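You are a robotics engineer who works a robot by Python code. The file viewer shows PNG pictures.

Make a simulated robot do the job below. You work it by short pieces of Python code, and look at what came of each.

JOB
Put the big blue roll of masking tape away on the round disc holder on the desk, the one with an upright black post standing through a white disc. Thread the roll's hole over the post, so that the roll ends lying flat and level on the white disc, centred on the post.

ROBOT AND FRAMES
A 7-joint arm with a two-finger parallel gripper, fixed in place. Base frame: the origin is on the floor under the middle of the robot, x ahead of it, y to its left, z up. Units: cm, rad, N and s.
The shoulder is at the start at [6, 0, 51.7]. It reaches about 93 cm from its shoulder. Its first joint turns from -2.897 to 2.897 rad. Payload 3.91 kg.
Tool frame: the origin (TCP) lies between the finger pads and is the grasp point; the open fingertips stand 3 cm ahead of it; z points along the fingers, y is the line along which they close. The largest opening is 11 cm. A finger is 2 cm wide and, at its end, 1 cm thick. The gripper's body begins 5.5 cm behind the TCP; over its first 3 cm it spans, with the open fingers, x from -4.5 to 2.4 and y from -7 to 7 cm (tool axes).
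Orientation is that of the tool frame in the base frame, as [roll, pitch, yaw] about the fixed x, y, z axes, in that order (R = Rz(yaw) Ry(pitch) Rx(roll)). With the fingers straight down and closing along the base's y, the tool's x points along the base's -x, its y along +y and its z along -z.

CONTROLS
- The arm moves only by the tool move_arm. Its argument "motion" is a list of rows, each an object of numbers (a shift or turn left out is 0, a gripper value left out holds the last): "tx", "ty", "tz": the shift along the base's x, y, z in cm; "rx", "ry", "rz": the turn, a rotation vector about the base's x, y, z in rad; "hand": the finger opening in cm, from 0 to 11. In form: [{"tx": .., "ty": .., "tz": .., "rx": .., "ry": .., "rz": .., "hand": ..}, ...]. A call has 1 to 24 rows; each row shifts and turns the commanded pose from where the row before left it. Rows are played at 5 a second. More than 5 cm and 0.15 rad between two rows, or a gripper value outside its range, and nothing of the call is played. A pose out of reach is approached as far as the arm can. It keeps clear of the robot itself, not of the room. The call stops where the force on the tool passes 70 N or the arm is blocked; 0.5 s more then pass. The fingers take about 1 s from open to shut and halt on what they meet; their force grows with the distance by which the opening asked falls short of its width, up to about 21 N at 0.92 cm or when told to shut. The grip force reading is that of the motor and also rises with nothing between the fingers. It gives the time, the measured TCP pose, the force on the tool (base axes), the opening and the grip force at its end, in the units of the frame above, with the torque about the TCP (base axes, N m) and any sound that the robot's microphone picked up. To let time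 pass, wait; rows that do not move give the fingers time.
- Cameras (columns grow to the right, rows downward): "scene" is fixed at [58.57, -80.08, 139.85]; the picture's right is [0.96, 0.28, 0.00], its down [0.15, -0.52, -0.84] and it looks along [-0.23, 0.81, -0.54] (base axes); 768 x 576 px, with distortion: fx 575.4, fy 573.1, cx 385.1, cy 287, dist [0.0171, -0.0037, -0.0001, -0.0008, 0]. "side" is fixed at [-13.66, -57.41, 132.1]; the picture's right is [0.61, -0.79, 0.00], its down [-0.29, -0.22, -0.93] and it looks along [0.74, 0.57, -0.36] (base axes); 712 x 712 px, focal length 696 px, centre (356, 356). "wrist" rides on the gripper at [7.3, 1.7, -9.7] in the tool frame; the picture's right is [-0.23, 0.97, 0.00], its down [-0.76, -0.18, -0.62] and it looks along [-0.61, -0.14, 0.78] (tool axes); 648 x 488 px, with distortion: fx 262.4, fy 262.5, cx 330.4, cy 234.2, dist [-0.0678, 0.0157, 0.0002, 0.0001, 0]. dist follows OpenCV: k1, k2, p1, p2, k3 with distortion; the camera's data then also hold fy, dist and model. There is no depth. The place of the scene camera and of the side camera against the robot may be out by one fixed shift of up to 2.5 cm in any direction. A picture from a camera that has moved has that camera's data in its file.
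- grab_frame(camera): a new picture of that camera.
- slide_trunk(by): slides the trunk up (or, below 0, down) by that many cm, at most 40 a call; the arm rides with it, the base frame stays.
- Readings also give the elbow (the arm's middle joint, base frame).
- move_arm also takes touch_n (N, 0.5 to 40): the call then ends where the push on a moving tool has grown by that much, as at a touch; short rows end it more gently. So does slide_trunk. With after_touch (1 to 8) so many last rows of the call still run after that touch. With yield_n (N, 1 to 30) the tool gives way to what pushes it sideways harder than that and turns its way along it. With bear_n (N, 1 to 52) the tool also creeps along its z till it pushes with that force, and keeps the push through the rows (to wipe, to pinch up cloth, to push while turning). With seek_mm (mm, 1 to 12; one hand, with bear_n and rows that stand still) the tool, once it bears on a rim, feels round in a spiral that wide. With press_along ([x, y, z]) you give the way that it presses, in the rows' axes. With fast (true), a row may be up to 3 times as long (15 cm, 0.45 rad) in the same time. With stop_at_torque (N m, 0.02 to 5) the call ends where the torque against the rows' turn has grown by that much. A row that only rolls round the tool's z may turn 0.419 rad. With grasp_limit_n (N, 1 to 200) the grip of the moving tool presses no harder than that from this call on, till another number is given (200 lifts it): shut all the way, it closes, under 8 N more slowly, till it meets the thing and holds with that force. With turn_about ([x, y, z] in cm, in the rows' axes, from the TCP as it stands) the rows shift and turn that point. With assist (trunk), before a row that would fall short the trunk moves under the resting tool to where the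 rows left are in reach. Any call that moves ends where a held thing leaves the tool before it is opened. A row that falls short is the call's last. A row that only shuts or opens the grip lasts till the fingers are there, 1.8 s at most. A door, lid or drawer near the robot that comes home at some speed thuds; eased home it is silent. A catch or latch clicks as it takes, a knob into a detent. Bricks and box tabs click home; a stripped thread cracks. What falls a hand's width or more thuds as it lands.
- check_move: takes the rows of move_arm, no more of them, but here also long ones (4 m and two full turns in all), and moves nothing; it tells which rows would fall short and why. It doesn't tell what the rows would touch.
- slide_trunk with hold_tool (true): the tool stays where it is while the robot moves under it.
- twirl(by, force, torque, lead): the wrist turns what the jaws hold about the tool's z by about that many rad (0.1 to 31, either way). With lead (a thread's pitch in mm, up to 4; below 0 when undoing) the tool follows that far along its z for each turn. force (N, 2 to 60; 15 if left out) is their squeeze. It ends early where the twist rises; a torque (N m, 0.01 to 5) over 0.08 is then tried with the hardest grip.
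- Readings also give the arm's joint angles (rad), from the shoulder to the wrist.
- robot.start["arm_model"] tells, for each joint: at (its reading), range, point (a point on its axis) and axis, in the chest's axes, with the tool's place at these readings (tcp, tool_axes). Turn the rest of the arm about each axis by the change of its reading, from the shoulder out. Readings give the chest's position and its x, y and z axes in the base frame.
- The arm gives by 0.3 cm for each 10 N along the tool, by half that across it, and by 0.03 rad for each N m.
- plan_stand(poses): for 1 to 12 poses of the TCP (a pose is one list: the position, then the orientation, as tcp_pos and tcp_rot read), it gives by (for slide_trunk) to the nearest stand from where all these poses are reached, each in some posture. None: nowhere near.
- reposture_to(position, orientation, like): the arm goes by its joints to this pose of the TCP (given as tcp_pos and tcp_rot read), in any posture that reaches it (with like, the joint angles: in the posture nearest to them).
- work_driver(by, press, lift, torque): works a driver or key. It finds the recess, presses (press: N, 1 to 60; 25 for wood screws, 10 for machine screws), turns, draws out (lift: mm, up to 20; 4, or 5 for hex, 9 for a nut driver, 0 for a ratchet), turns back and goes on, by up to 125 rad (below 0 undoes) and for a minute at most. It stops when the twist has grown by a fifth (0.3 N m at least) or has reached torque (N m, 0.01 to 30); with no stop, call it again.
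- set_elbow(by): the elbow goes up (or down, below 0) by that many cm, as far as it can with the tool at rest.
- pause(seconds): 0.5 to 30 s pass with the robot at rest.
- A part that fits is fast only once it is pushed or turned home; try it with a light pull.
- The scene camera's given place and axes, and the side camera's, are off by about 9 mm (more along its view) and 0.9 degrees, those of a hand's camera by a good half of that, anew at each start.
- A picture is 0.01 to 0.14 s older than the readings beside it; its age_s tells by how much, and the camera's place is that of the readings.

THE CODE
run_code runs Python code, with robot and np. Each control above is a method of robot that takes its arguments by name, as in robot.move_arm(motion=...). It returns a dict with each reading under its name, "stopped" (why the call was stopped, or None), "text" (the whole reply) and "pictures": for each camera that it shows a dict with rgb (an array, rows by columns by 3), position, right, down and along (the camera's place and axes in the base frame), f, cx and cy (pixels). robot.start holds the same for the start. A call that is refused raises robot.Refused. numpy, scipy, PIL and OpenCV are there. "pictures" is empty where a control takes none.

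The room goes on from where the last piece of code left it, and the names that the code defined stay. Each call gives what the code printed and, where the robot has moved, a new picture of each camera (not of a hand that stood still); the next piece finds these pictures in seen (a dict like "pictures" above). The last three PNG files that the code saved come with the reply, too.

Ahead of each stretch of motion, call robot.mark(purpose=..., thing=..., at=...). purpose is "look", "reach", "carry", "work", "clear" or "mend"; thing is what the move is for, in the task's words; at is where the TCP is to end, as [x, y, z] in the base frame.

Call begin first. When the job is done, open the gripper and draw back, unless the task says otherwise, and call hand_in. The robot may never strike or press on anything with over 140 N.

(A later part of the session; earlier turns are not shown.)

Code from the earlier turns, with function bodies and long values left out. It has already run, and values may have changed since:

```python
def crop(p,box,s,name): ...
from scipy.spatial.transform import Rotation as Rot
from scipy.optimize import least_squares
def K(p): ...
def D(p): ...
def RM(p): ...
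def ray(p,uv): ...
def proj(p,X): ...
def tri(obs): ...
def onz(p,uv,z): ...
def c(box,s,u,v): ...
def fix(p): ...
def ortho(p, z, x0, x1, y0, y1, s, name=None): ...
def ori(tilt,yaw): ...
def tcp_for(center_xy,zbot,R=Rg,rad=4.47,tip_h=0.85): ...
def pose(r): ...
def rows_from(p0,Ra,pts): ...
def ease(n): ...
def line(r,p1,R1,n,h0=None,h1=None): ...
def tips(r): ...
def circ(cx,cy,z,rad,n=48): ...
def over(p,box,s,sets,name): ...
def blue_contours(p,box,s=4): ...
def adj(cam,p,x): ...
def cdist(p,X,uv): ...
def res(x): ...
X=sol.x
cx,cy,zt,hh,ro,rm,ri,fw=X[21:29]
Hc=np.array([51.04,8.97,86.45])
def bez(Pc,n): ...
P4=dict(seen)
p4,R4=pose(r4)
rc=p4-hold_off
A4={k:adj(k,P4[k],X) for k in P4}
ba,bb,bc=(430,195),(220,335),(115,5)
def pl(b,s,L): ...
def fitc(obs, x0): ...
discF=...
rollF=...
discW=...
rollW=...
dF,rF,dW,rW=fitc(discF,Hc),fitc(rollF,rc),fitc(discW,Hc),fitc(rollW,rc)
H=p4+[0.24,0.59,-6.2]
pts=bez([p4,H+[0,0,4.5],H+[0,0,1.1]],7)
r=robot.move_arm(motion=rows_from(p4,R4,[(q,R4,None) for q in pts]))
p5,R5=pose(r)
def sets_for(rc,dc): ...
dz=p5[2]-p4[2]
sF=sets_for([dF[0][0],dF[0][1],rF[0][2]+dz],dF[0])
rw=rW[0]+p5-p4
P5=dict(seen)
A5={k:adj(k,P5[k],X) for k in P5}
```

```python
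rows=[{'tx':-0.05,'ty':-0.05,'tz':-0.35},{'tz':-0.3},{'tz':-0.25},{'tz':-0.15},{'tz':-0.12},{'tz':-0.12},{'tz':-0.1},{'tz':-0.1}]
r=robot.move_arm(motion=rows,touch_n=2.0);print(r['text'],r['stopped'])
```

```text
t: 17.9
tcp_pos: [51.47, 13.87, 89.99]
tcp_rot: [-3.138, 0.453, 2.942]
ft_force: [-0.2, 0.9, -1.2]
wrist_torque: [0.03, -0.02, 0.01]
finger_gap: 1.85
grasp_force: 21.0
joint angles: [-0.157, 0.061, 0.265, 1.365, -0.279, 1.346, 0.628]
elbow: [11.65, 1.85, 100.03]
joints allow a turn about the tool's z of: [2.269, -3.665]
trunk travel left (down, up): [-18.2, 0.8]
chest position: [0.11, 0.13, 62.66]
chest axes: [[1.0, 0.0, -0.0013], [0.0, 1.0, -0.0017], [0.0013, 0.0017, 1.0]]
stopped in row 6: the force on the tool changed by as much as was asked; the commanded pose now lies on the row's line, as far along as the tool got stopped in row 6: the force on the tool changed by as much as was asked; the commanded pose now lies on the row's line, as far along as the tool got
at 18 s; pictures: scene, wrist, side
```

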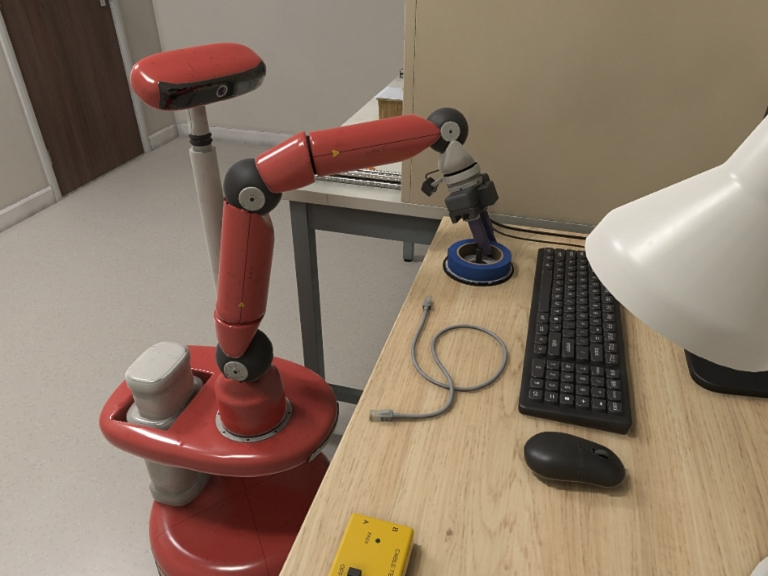

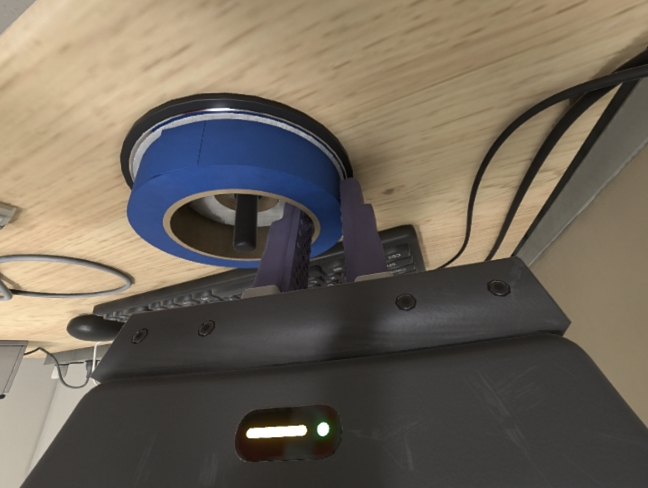

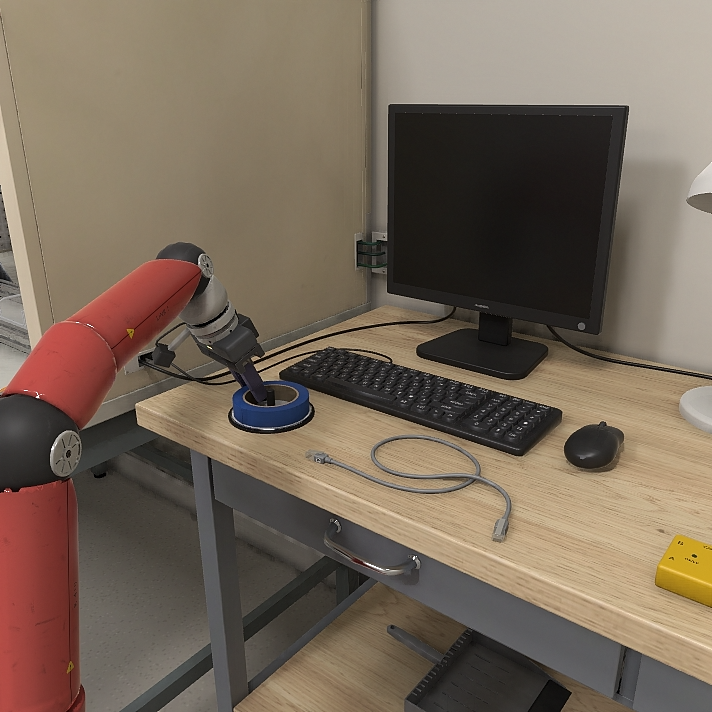

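```python
P6=dict(seen);r6=r;A6={k:adj(k,P6[k],X) for k in P6}
sF=sets_for(dF[0],dF[0])
over(A6['scene'],(430,215,530,295),10,sF,'a.png')
over(A6['side'],(220,360,325,440),10,sF,'b.png')
over(A6['wrist'],(105,75,385,285),4,[],'c.png')
```

```text
at 18 s; pictures: a.png, b.png, c.png
```

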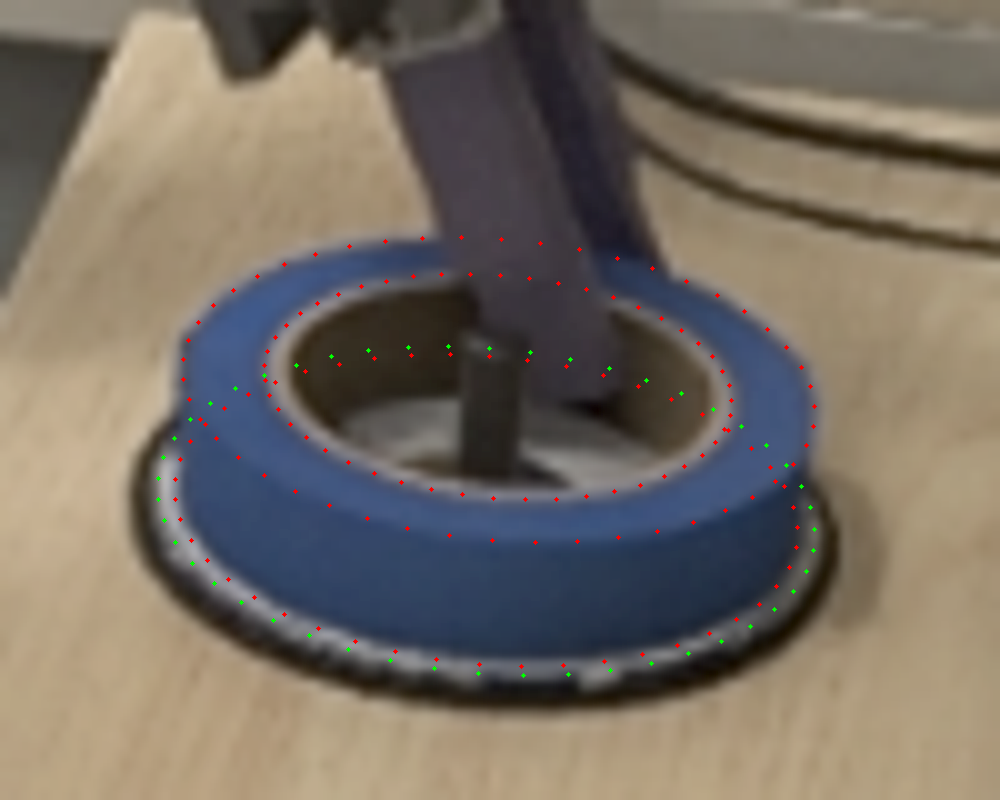

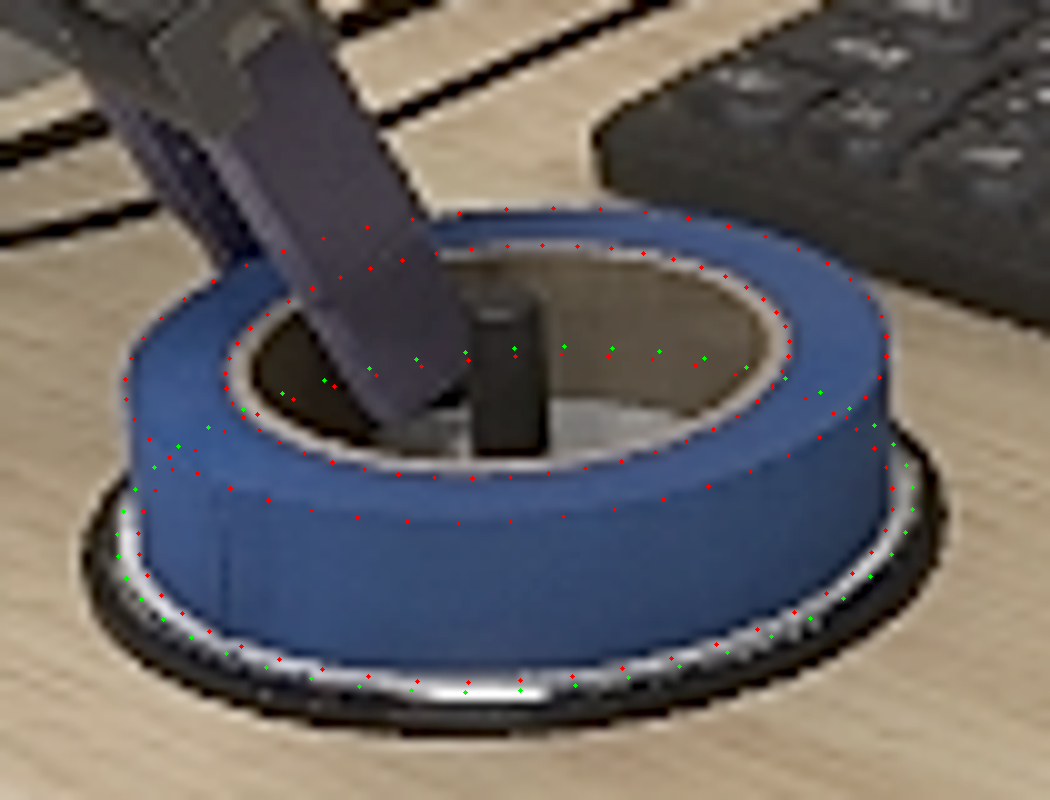

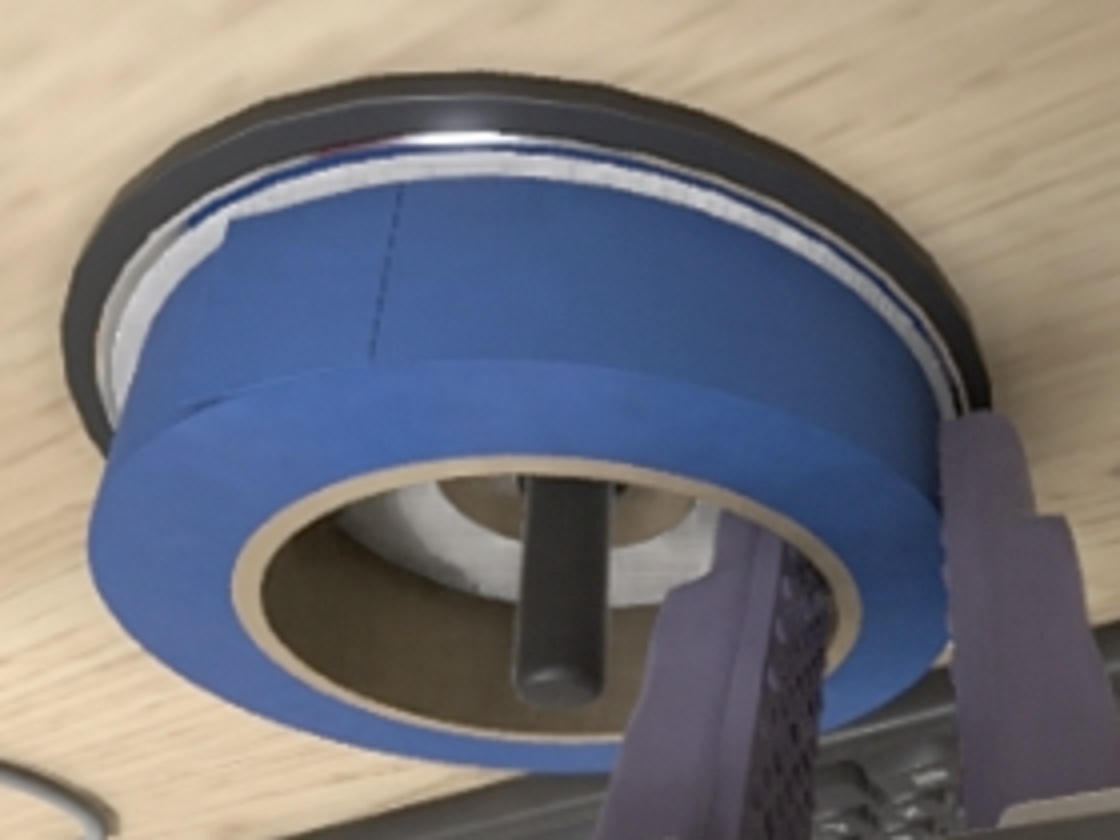

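```python
p,R=pose(r6)
end=p+[-8,0,10]
pts=bez([p,p+[0,0,6],p+[0,0,9.5],end],10);print(pts)
rows=[{'hand':2.6},{'hand':3.2},{'hand':3.2}]+rows_from(p,R,[(q,R,None) for q in pts])
ck=robot.check_move(motion=rows)['text'];print(ck)
if 'every row' in ck:
    robot.mark(purpose='clear',thing='blue roll of masking tape',at=[float(v) for v in end])
    r=robot.move_arm(motion=rows);print(r['text'],r['stopped'])
```

```text
[[51.47  13.87  90.36 ]
 [51.465 13.87  91.434]
 [51.417 13.87  93.105]
 [51.162 13.87  95.195]
 [50.283 13.87  97.342]
 [48.53  13.87  98.851]
 [46.553 13.87  99.565]
 [44.907 13.87  99.858]
 [43.839 13.87  99.964]
 [43.47  13.87  99.99 ]]
every row is in reach
t: 21.3
tcp_pos: [43.39, 14.02, 100.13]
tcp_rot: [-3.139, 0.453, 2.944]
ft_force: [-0.7, 0.6, -0.5]
wrist_torque: [-0.01, 0.0, -0.01]
finger_gap: 3.24
grasp_force: 0.1
joint angles: [-0.199, -0.023, 0.288, 1.145, -0.276, 1.656, 0.613]
elbow: [8.52, 1.54, 100.29]
joints allow a turn about the tool's z of: [2.269, -3.491]
trunk travel left (down, up): [-18.2, 0.8]
chest position: [0.08, 0.12, 62.67]
chest axes: [[1.0, 0.0, -0.0008], [0.0, 1.0, -0.0017], [0.0008, 0.0017, 1.0]] None
at 21 s; pictures: scene, wrist, side
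```

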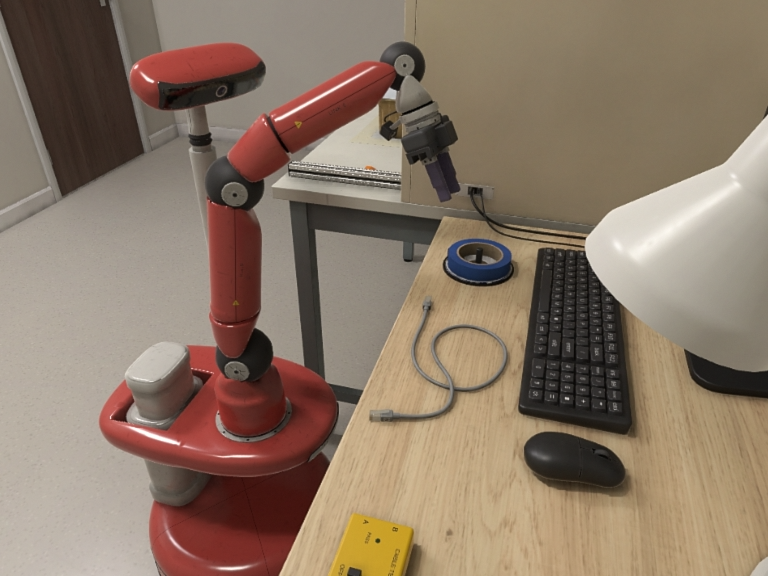

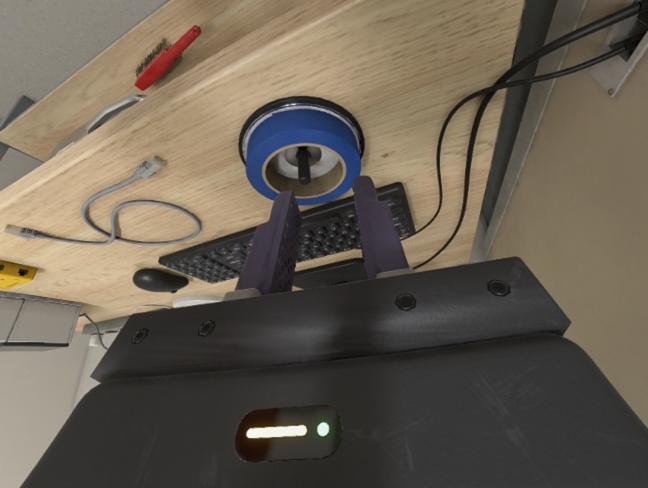

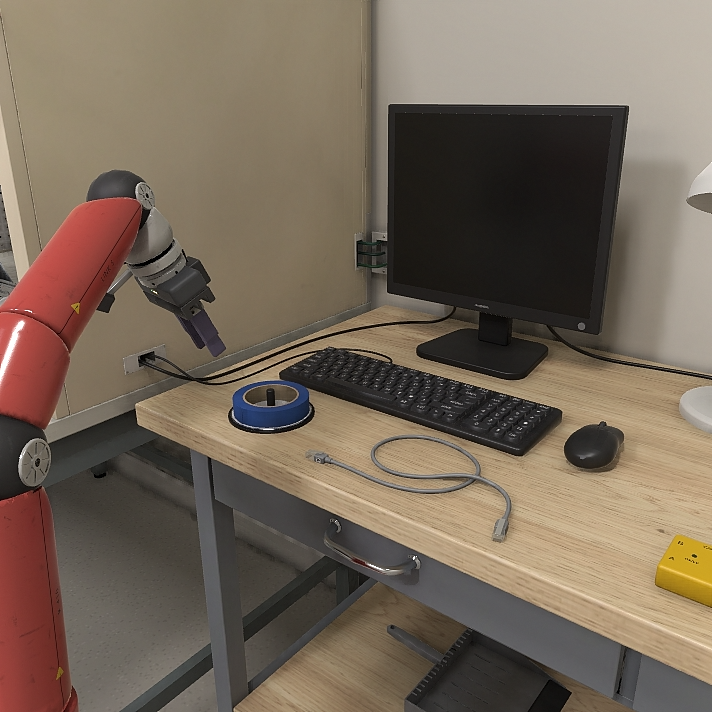

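```python
P7=dict(seen);A7={k:adj(k,P7[k],X) for k in P7}
obs=[]
for k,box in (('scene',(430,215,530,295)),('side',(220,360,325,440))):
    i=blue_contours(P7[k],box)[1];obs.append((A7[k],i[::8]))
def f(x):
    C=Rot.from_rotvec([x[4],x[5],0]).apply(circ(0,0,0,x[3],360))+x[:3]
    return np.concatenate([cdist(p,C,uv) for p,uv in obs])
s=least_squares(f,np.r_[dF[0]+[0,0,hh],rm,0,0],loss='soft_l1')
print('roll top centre - disc centre',s.x[:3]-dF[0],'radius',s.x[3],'tilt deg',np.degrees(s.x[4:]),'rms',np.sqrt(np.mean(s.fun**2)))
over(A7['scene'],(430,215,530,295),10,sF,'a.png')
over(A7['side'],(220,360,325,440),10,sF,'b.png')
over(A7['wrist'],(225,85,380,220),7,[],'c.png')
```

```text
roll top centre - disc centre [ 0.053 -0.026  2.523] radius 4.102529415357019 tilt deg [0.146 0.147] rms 0.13975266583288357
at 21 s; pictures: a.png, b.png, c.png
```

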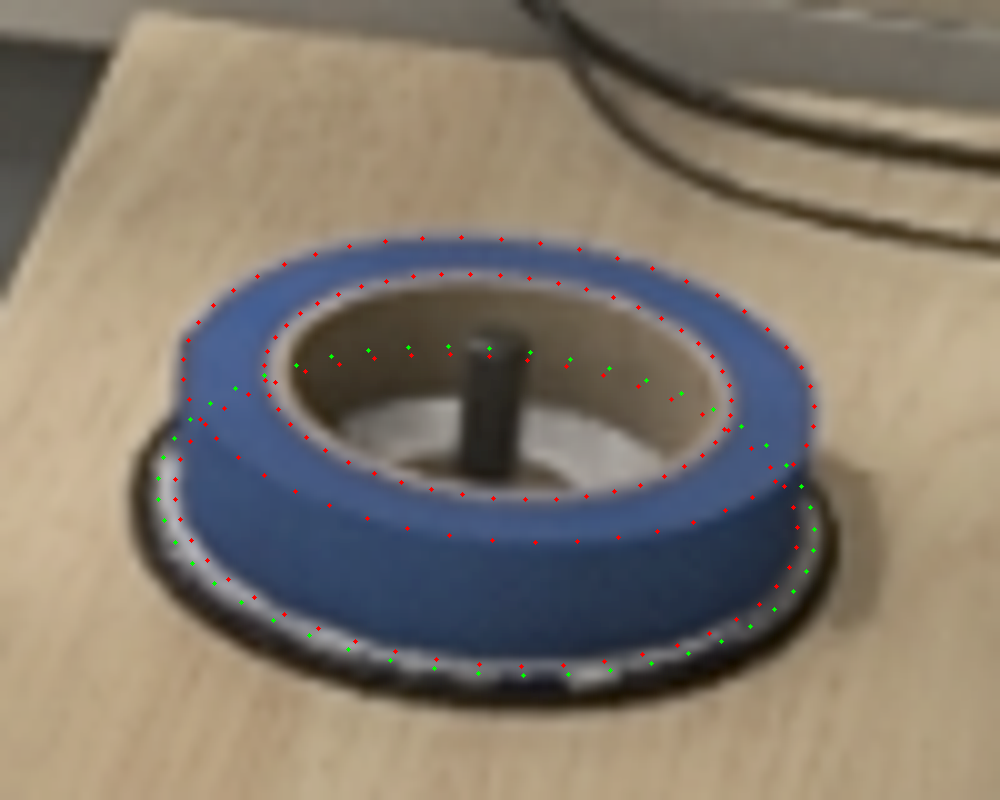

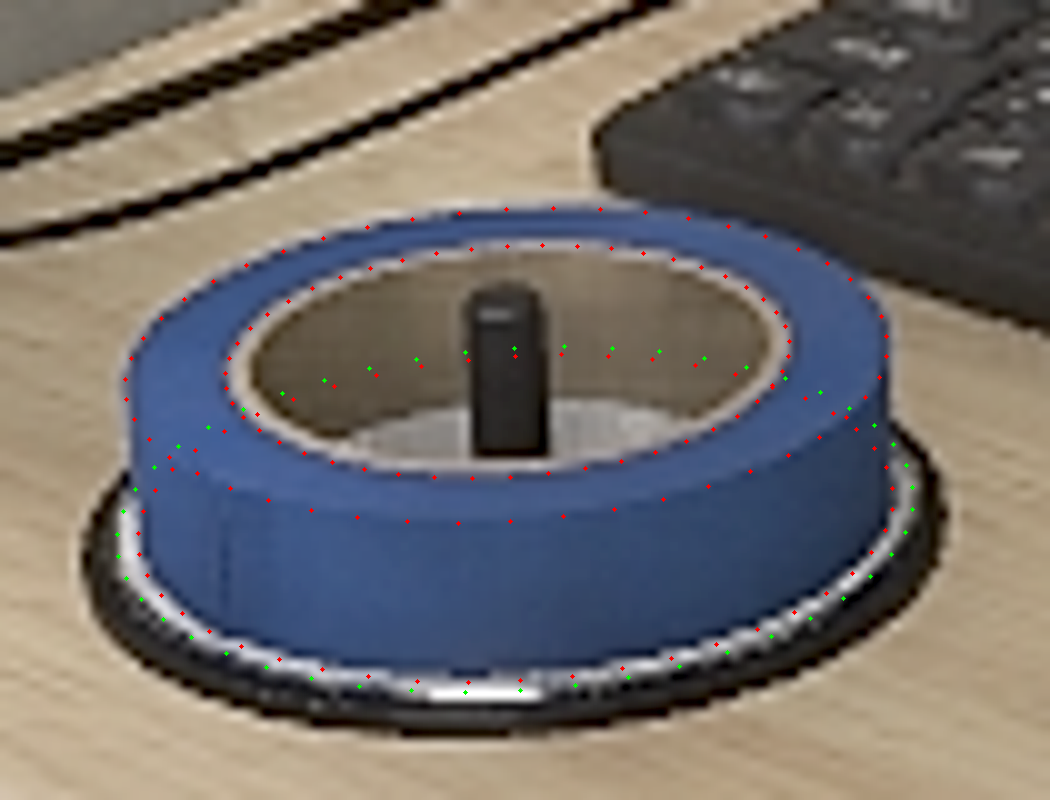

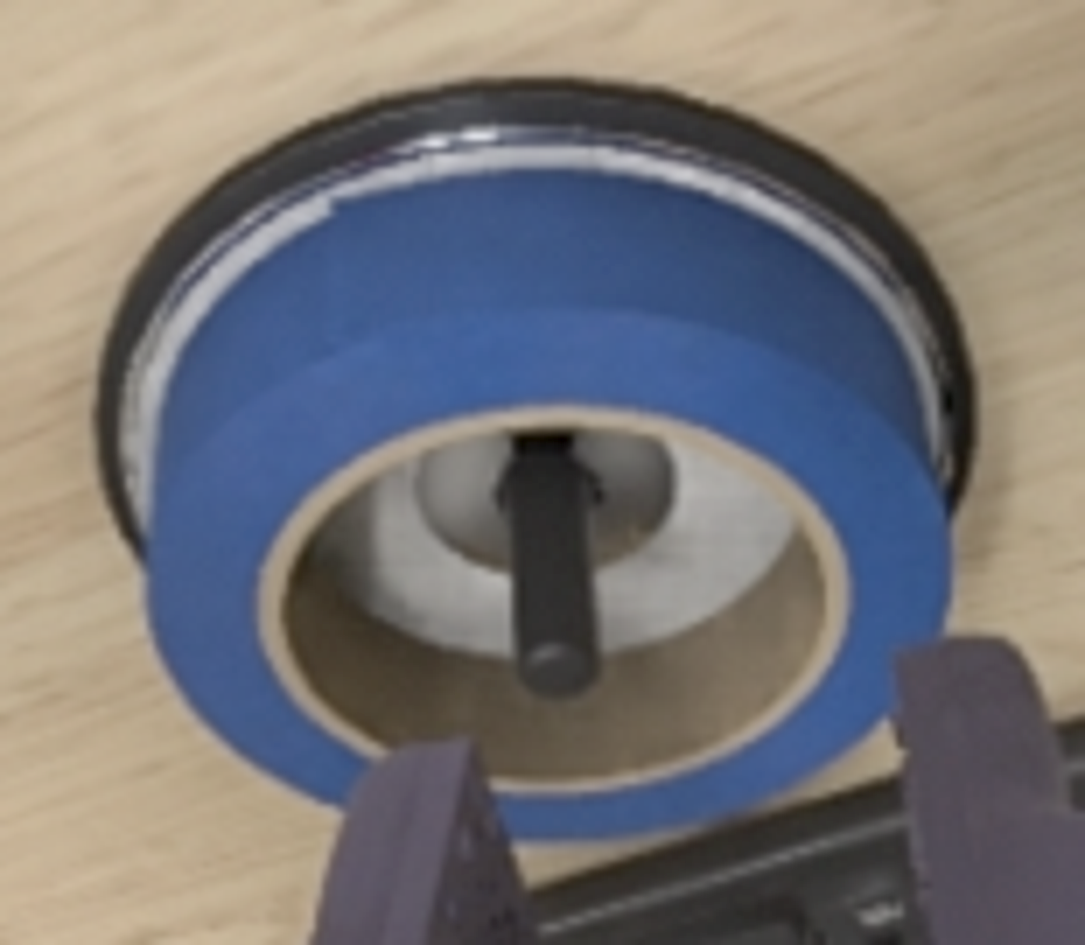

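Request:
hand_in()

```text
Handed in.
```

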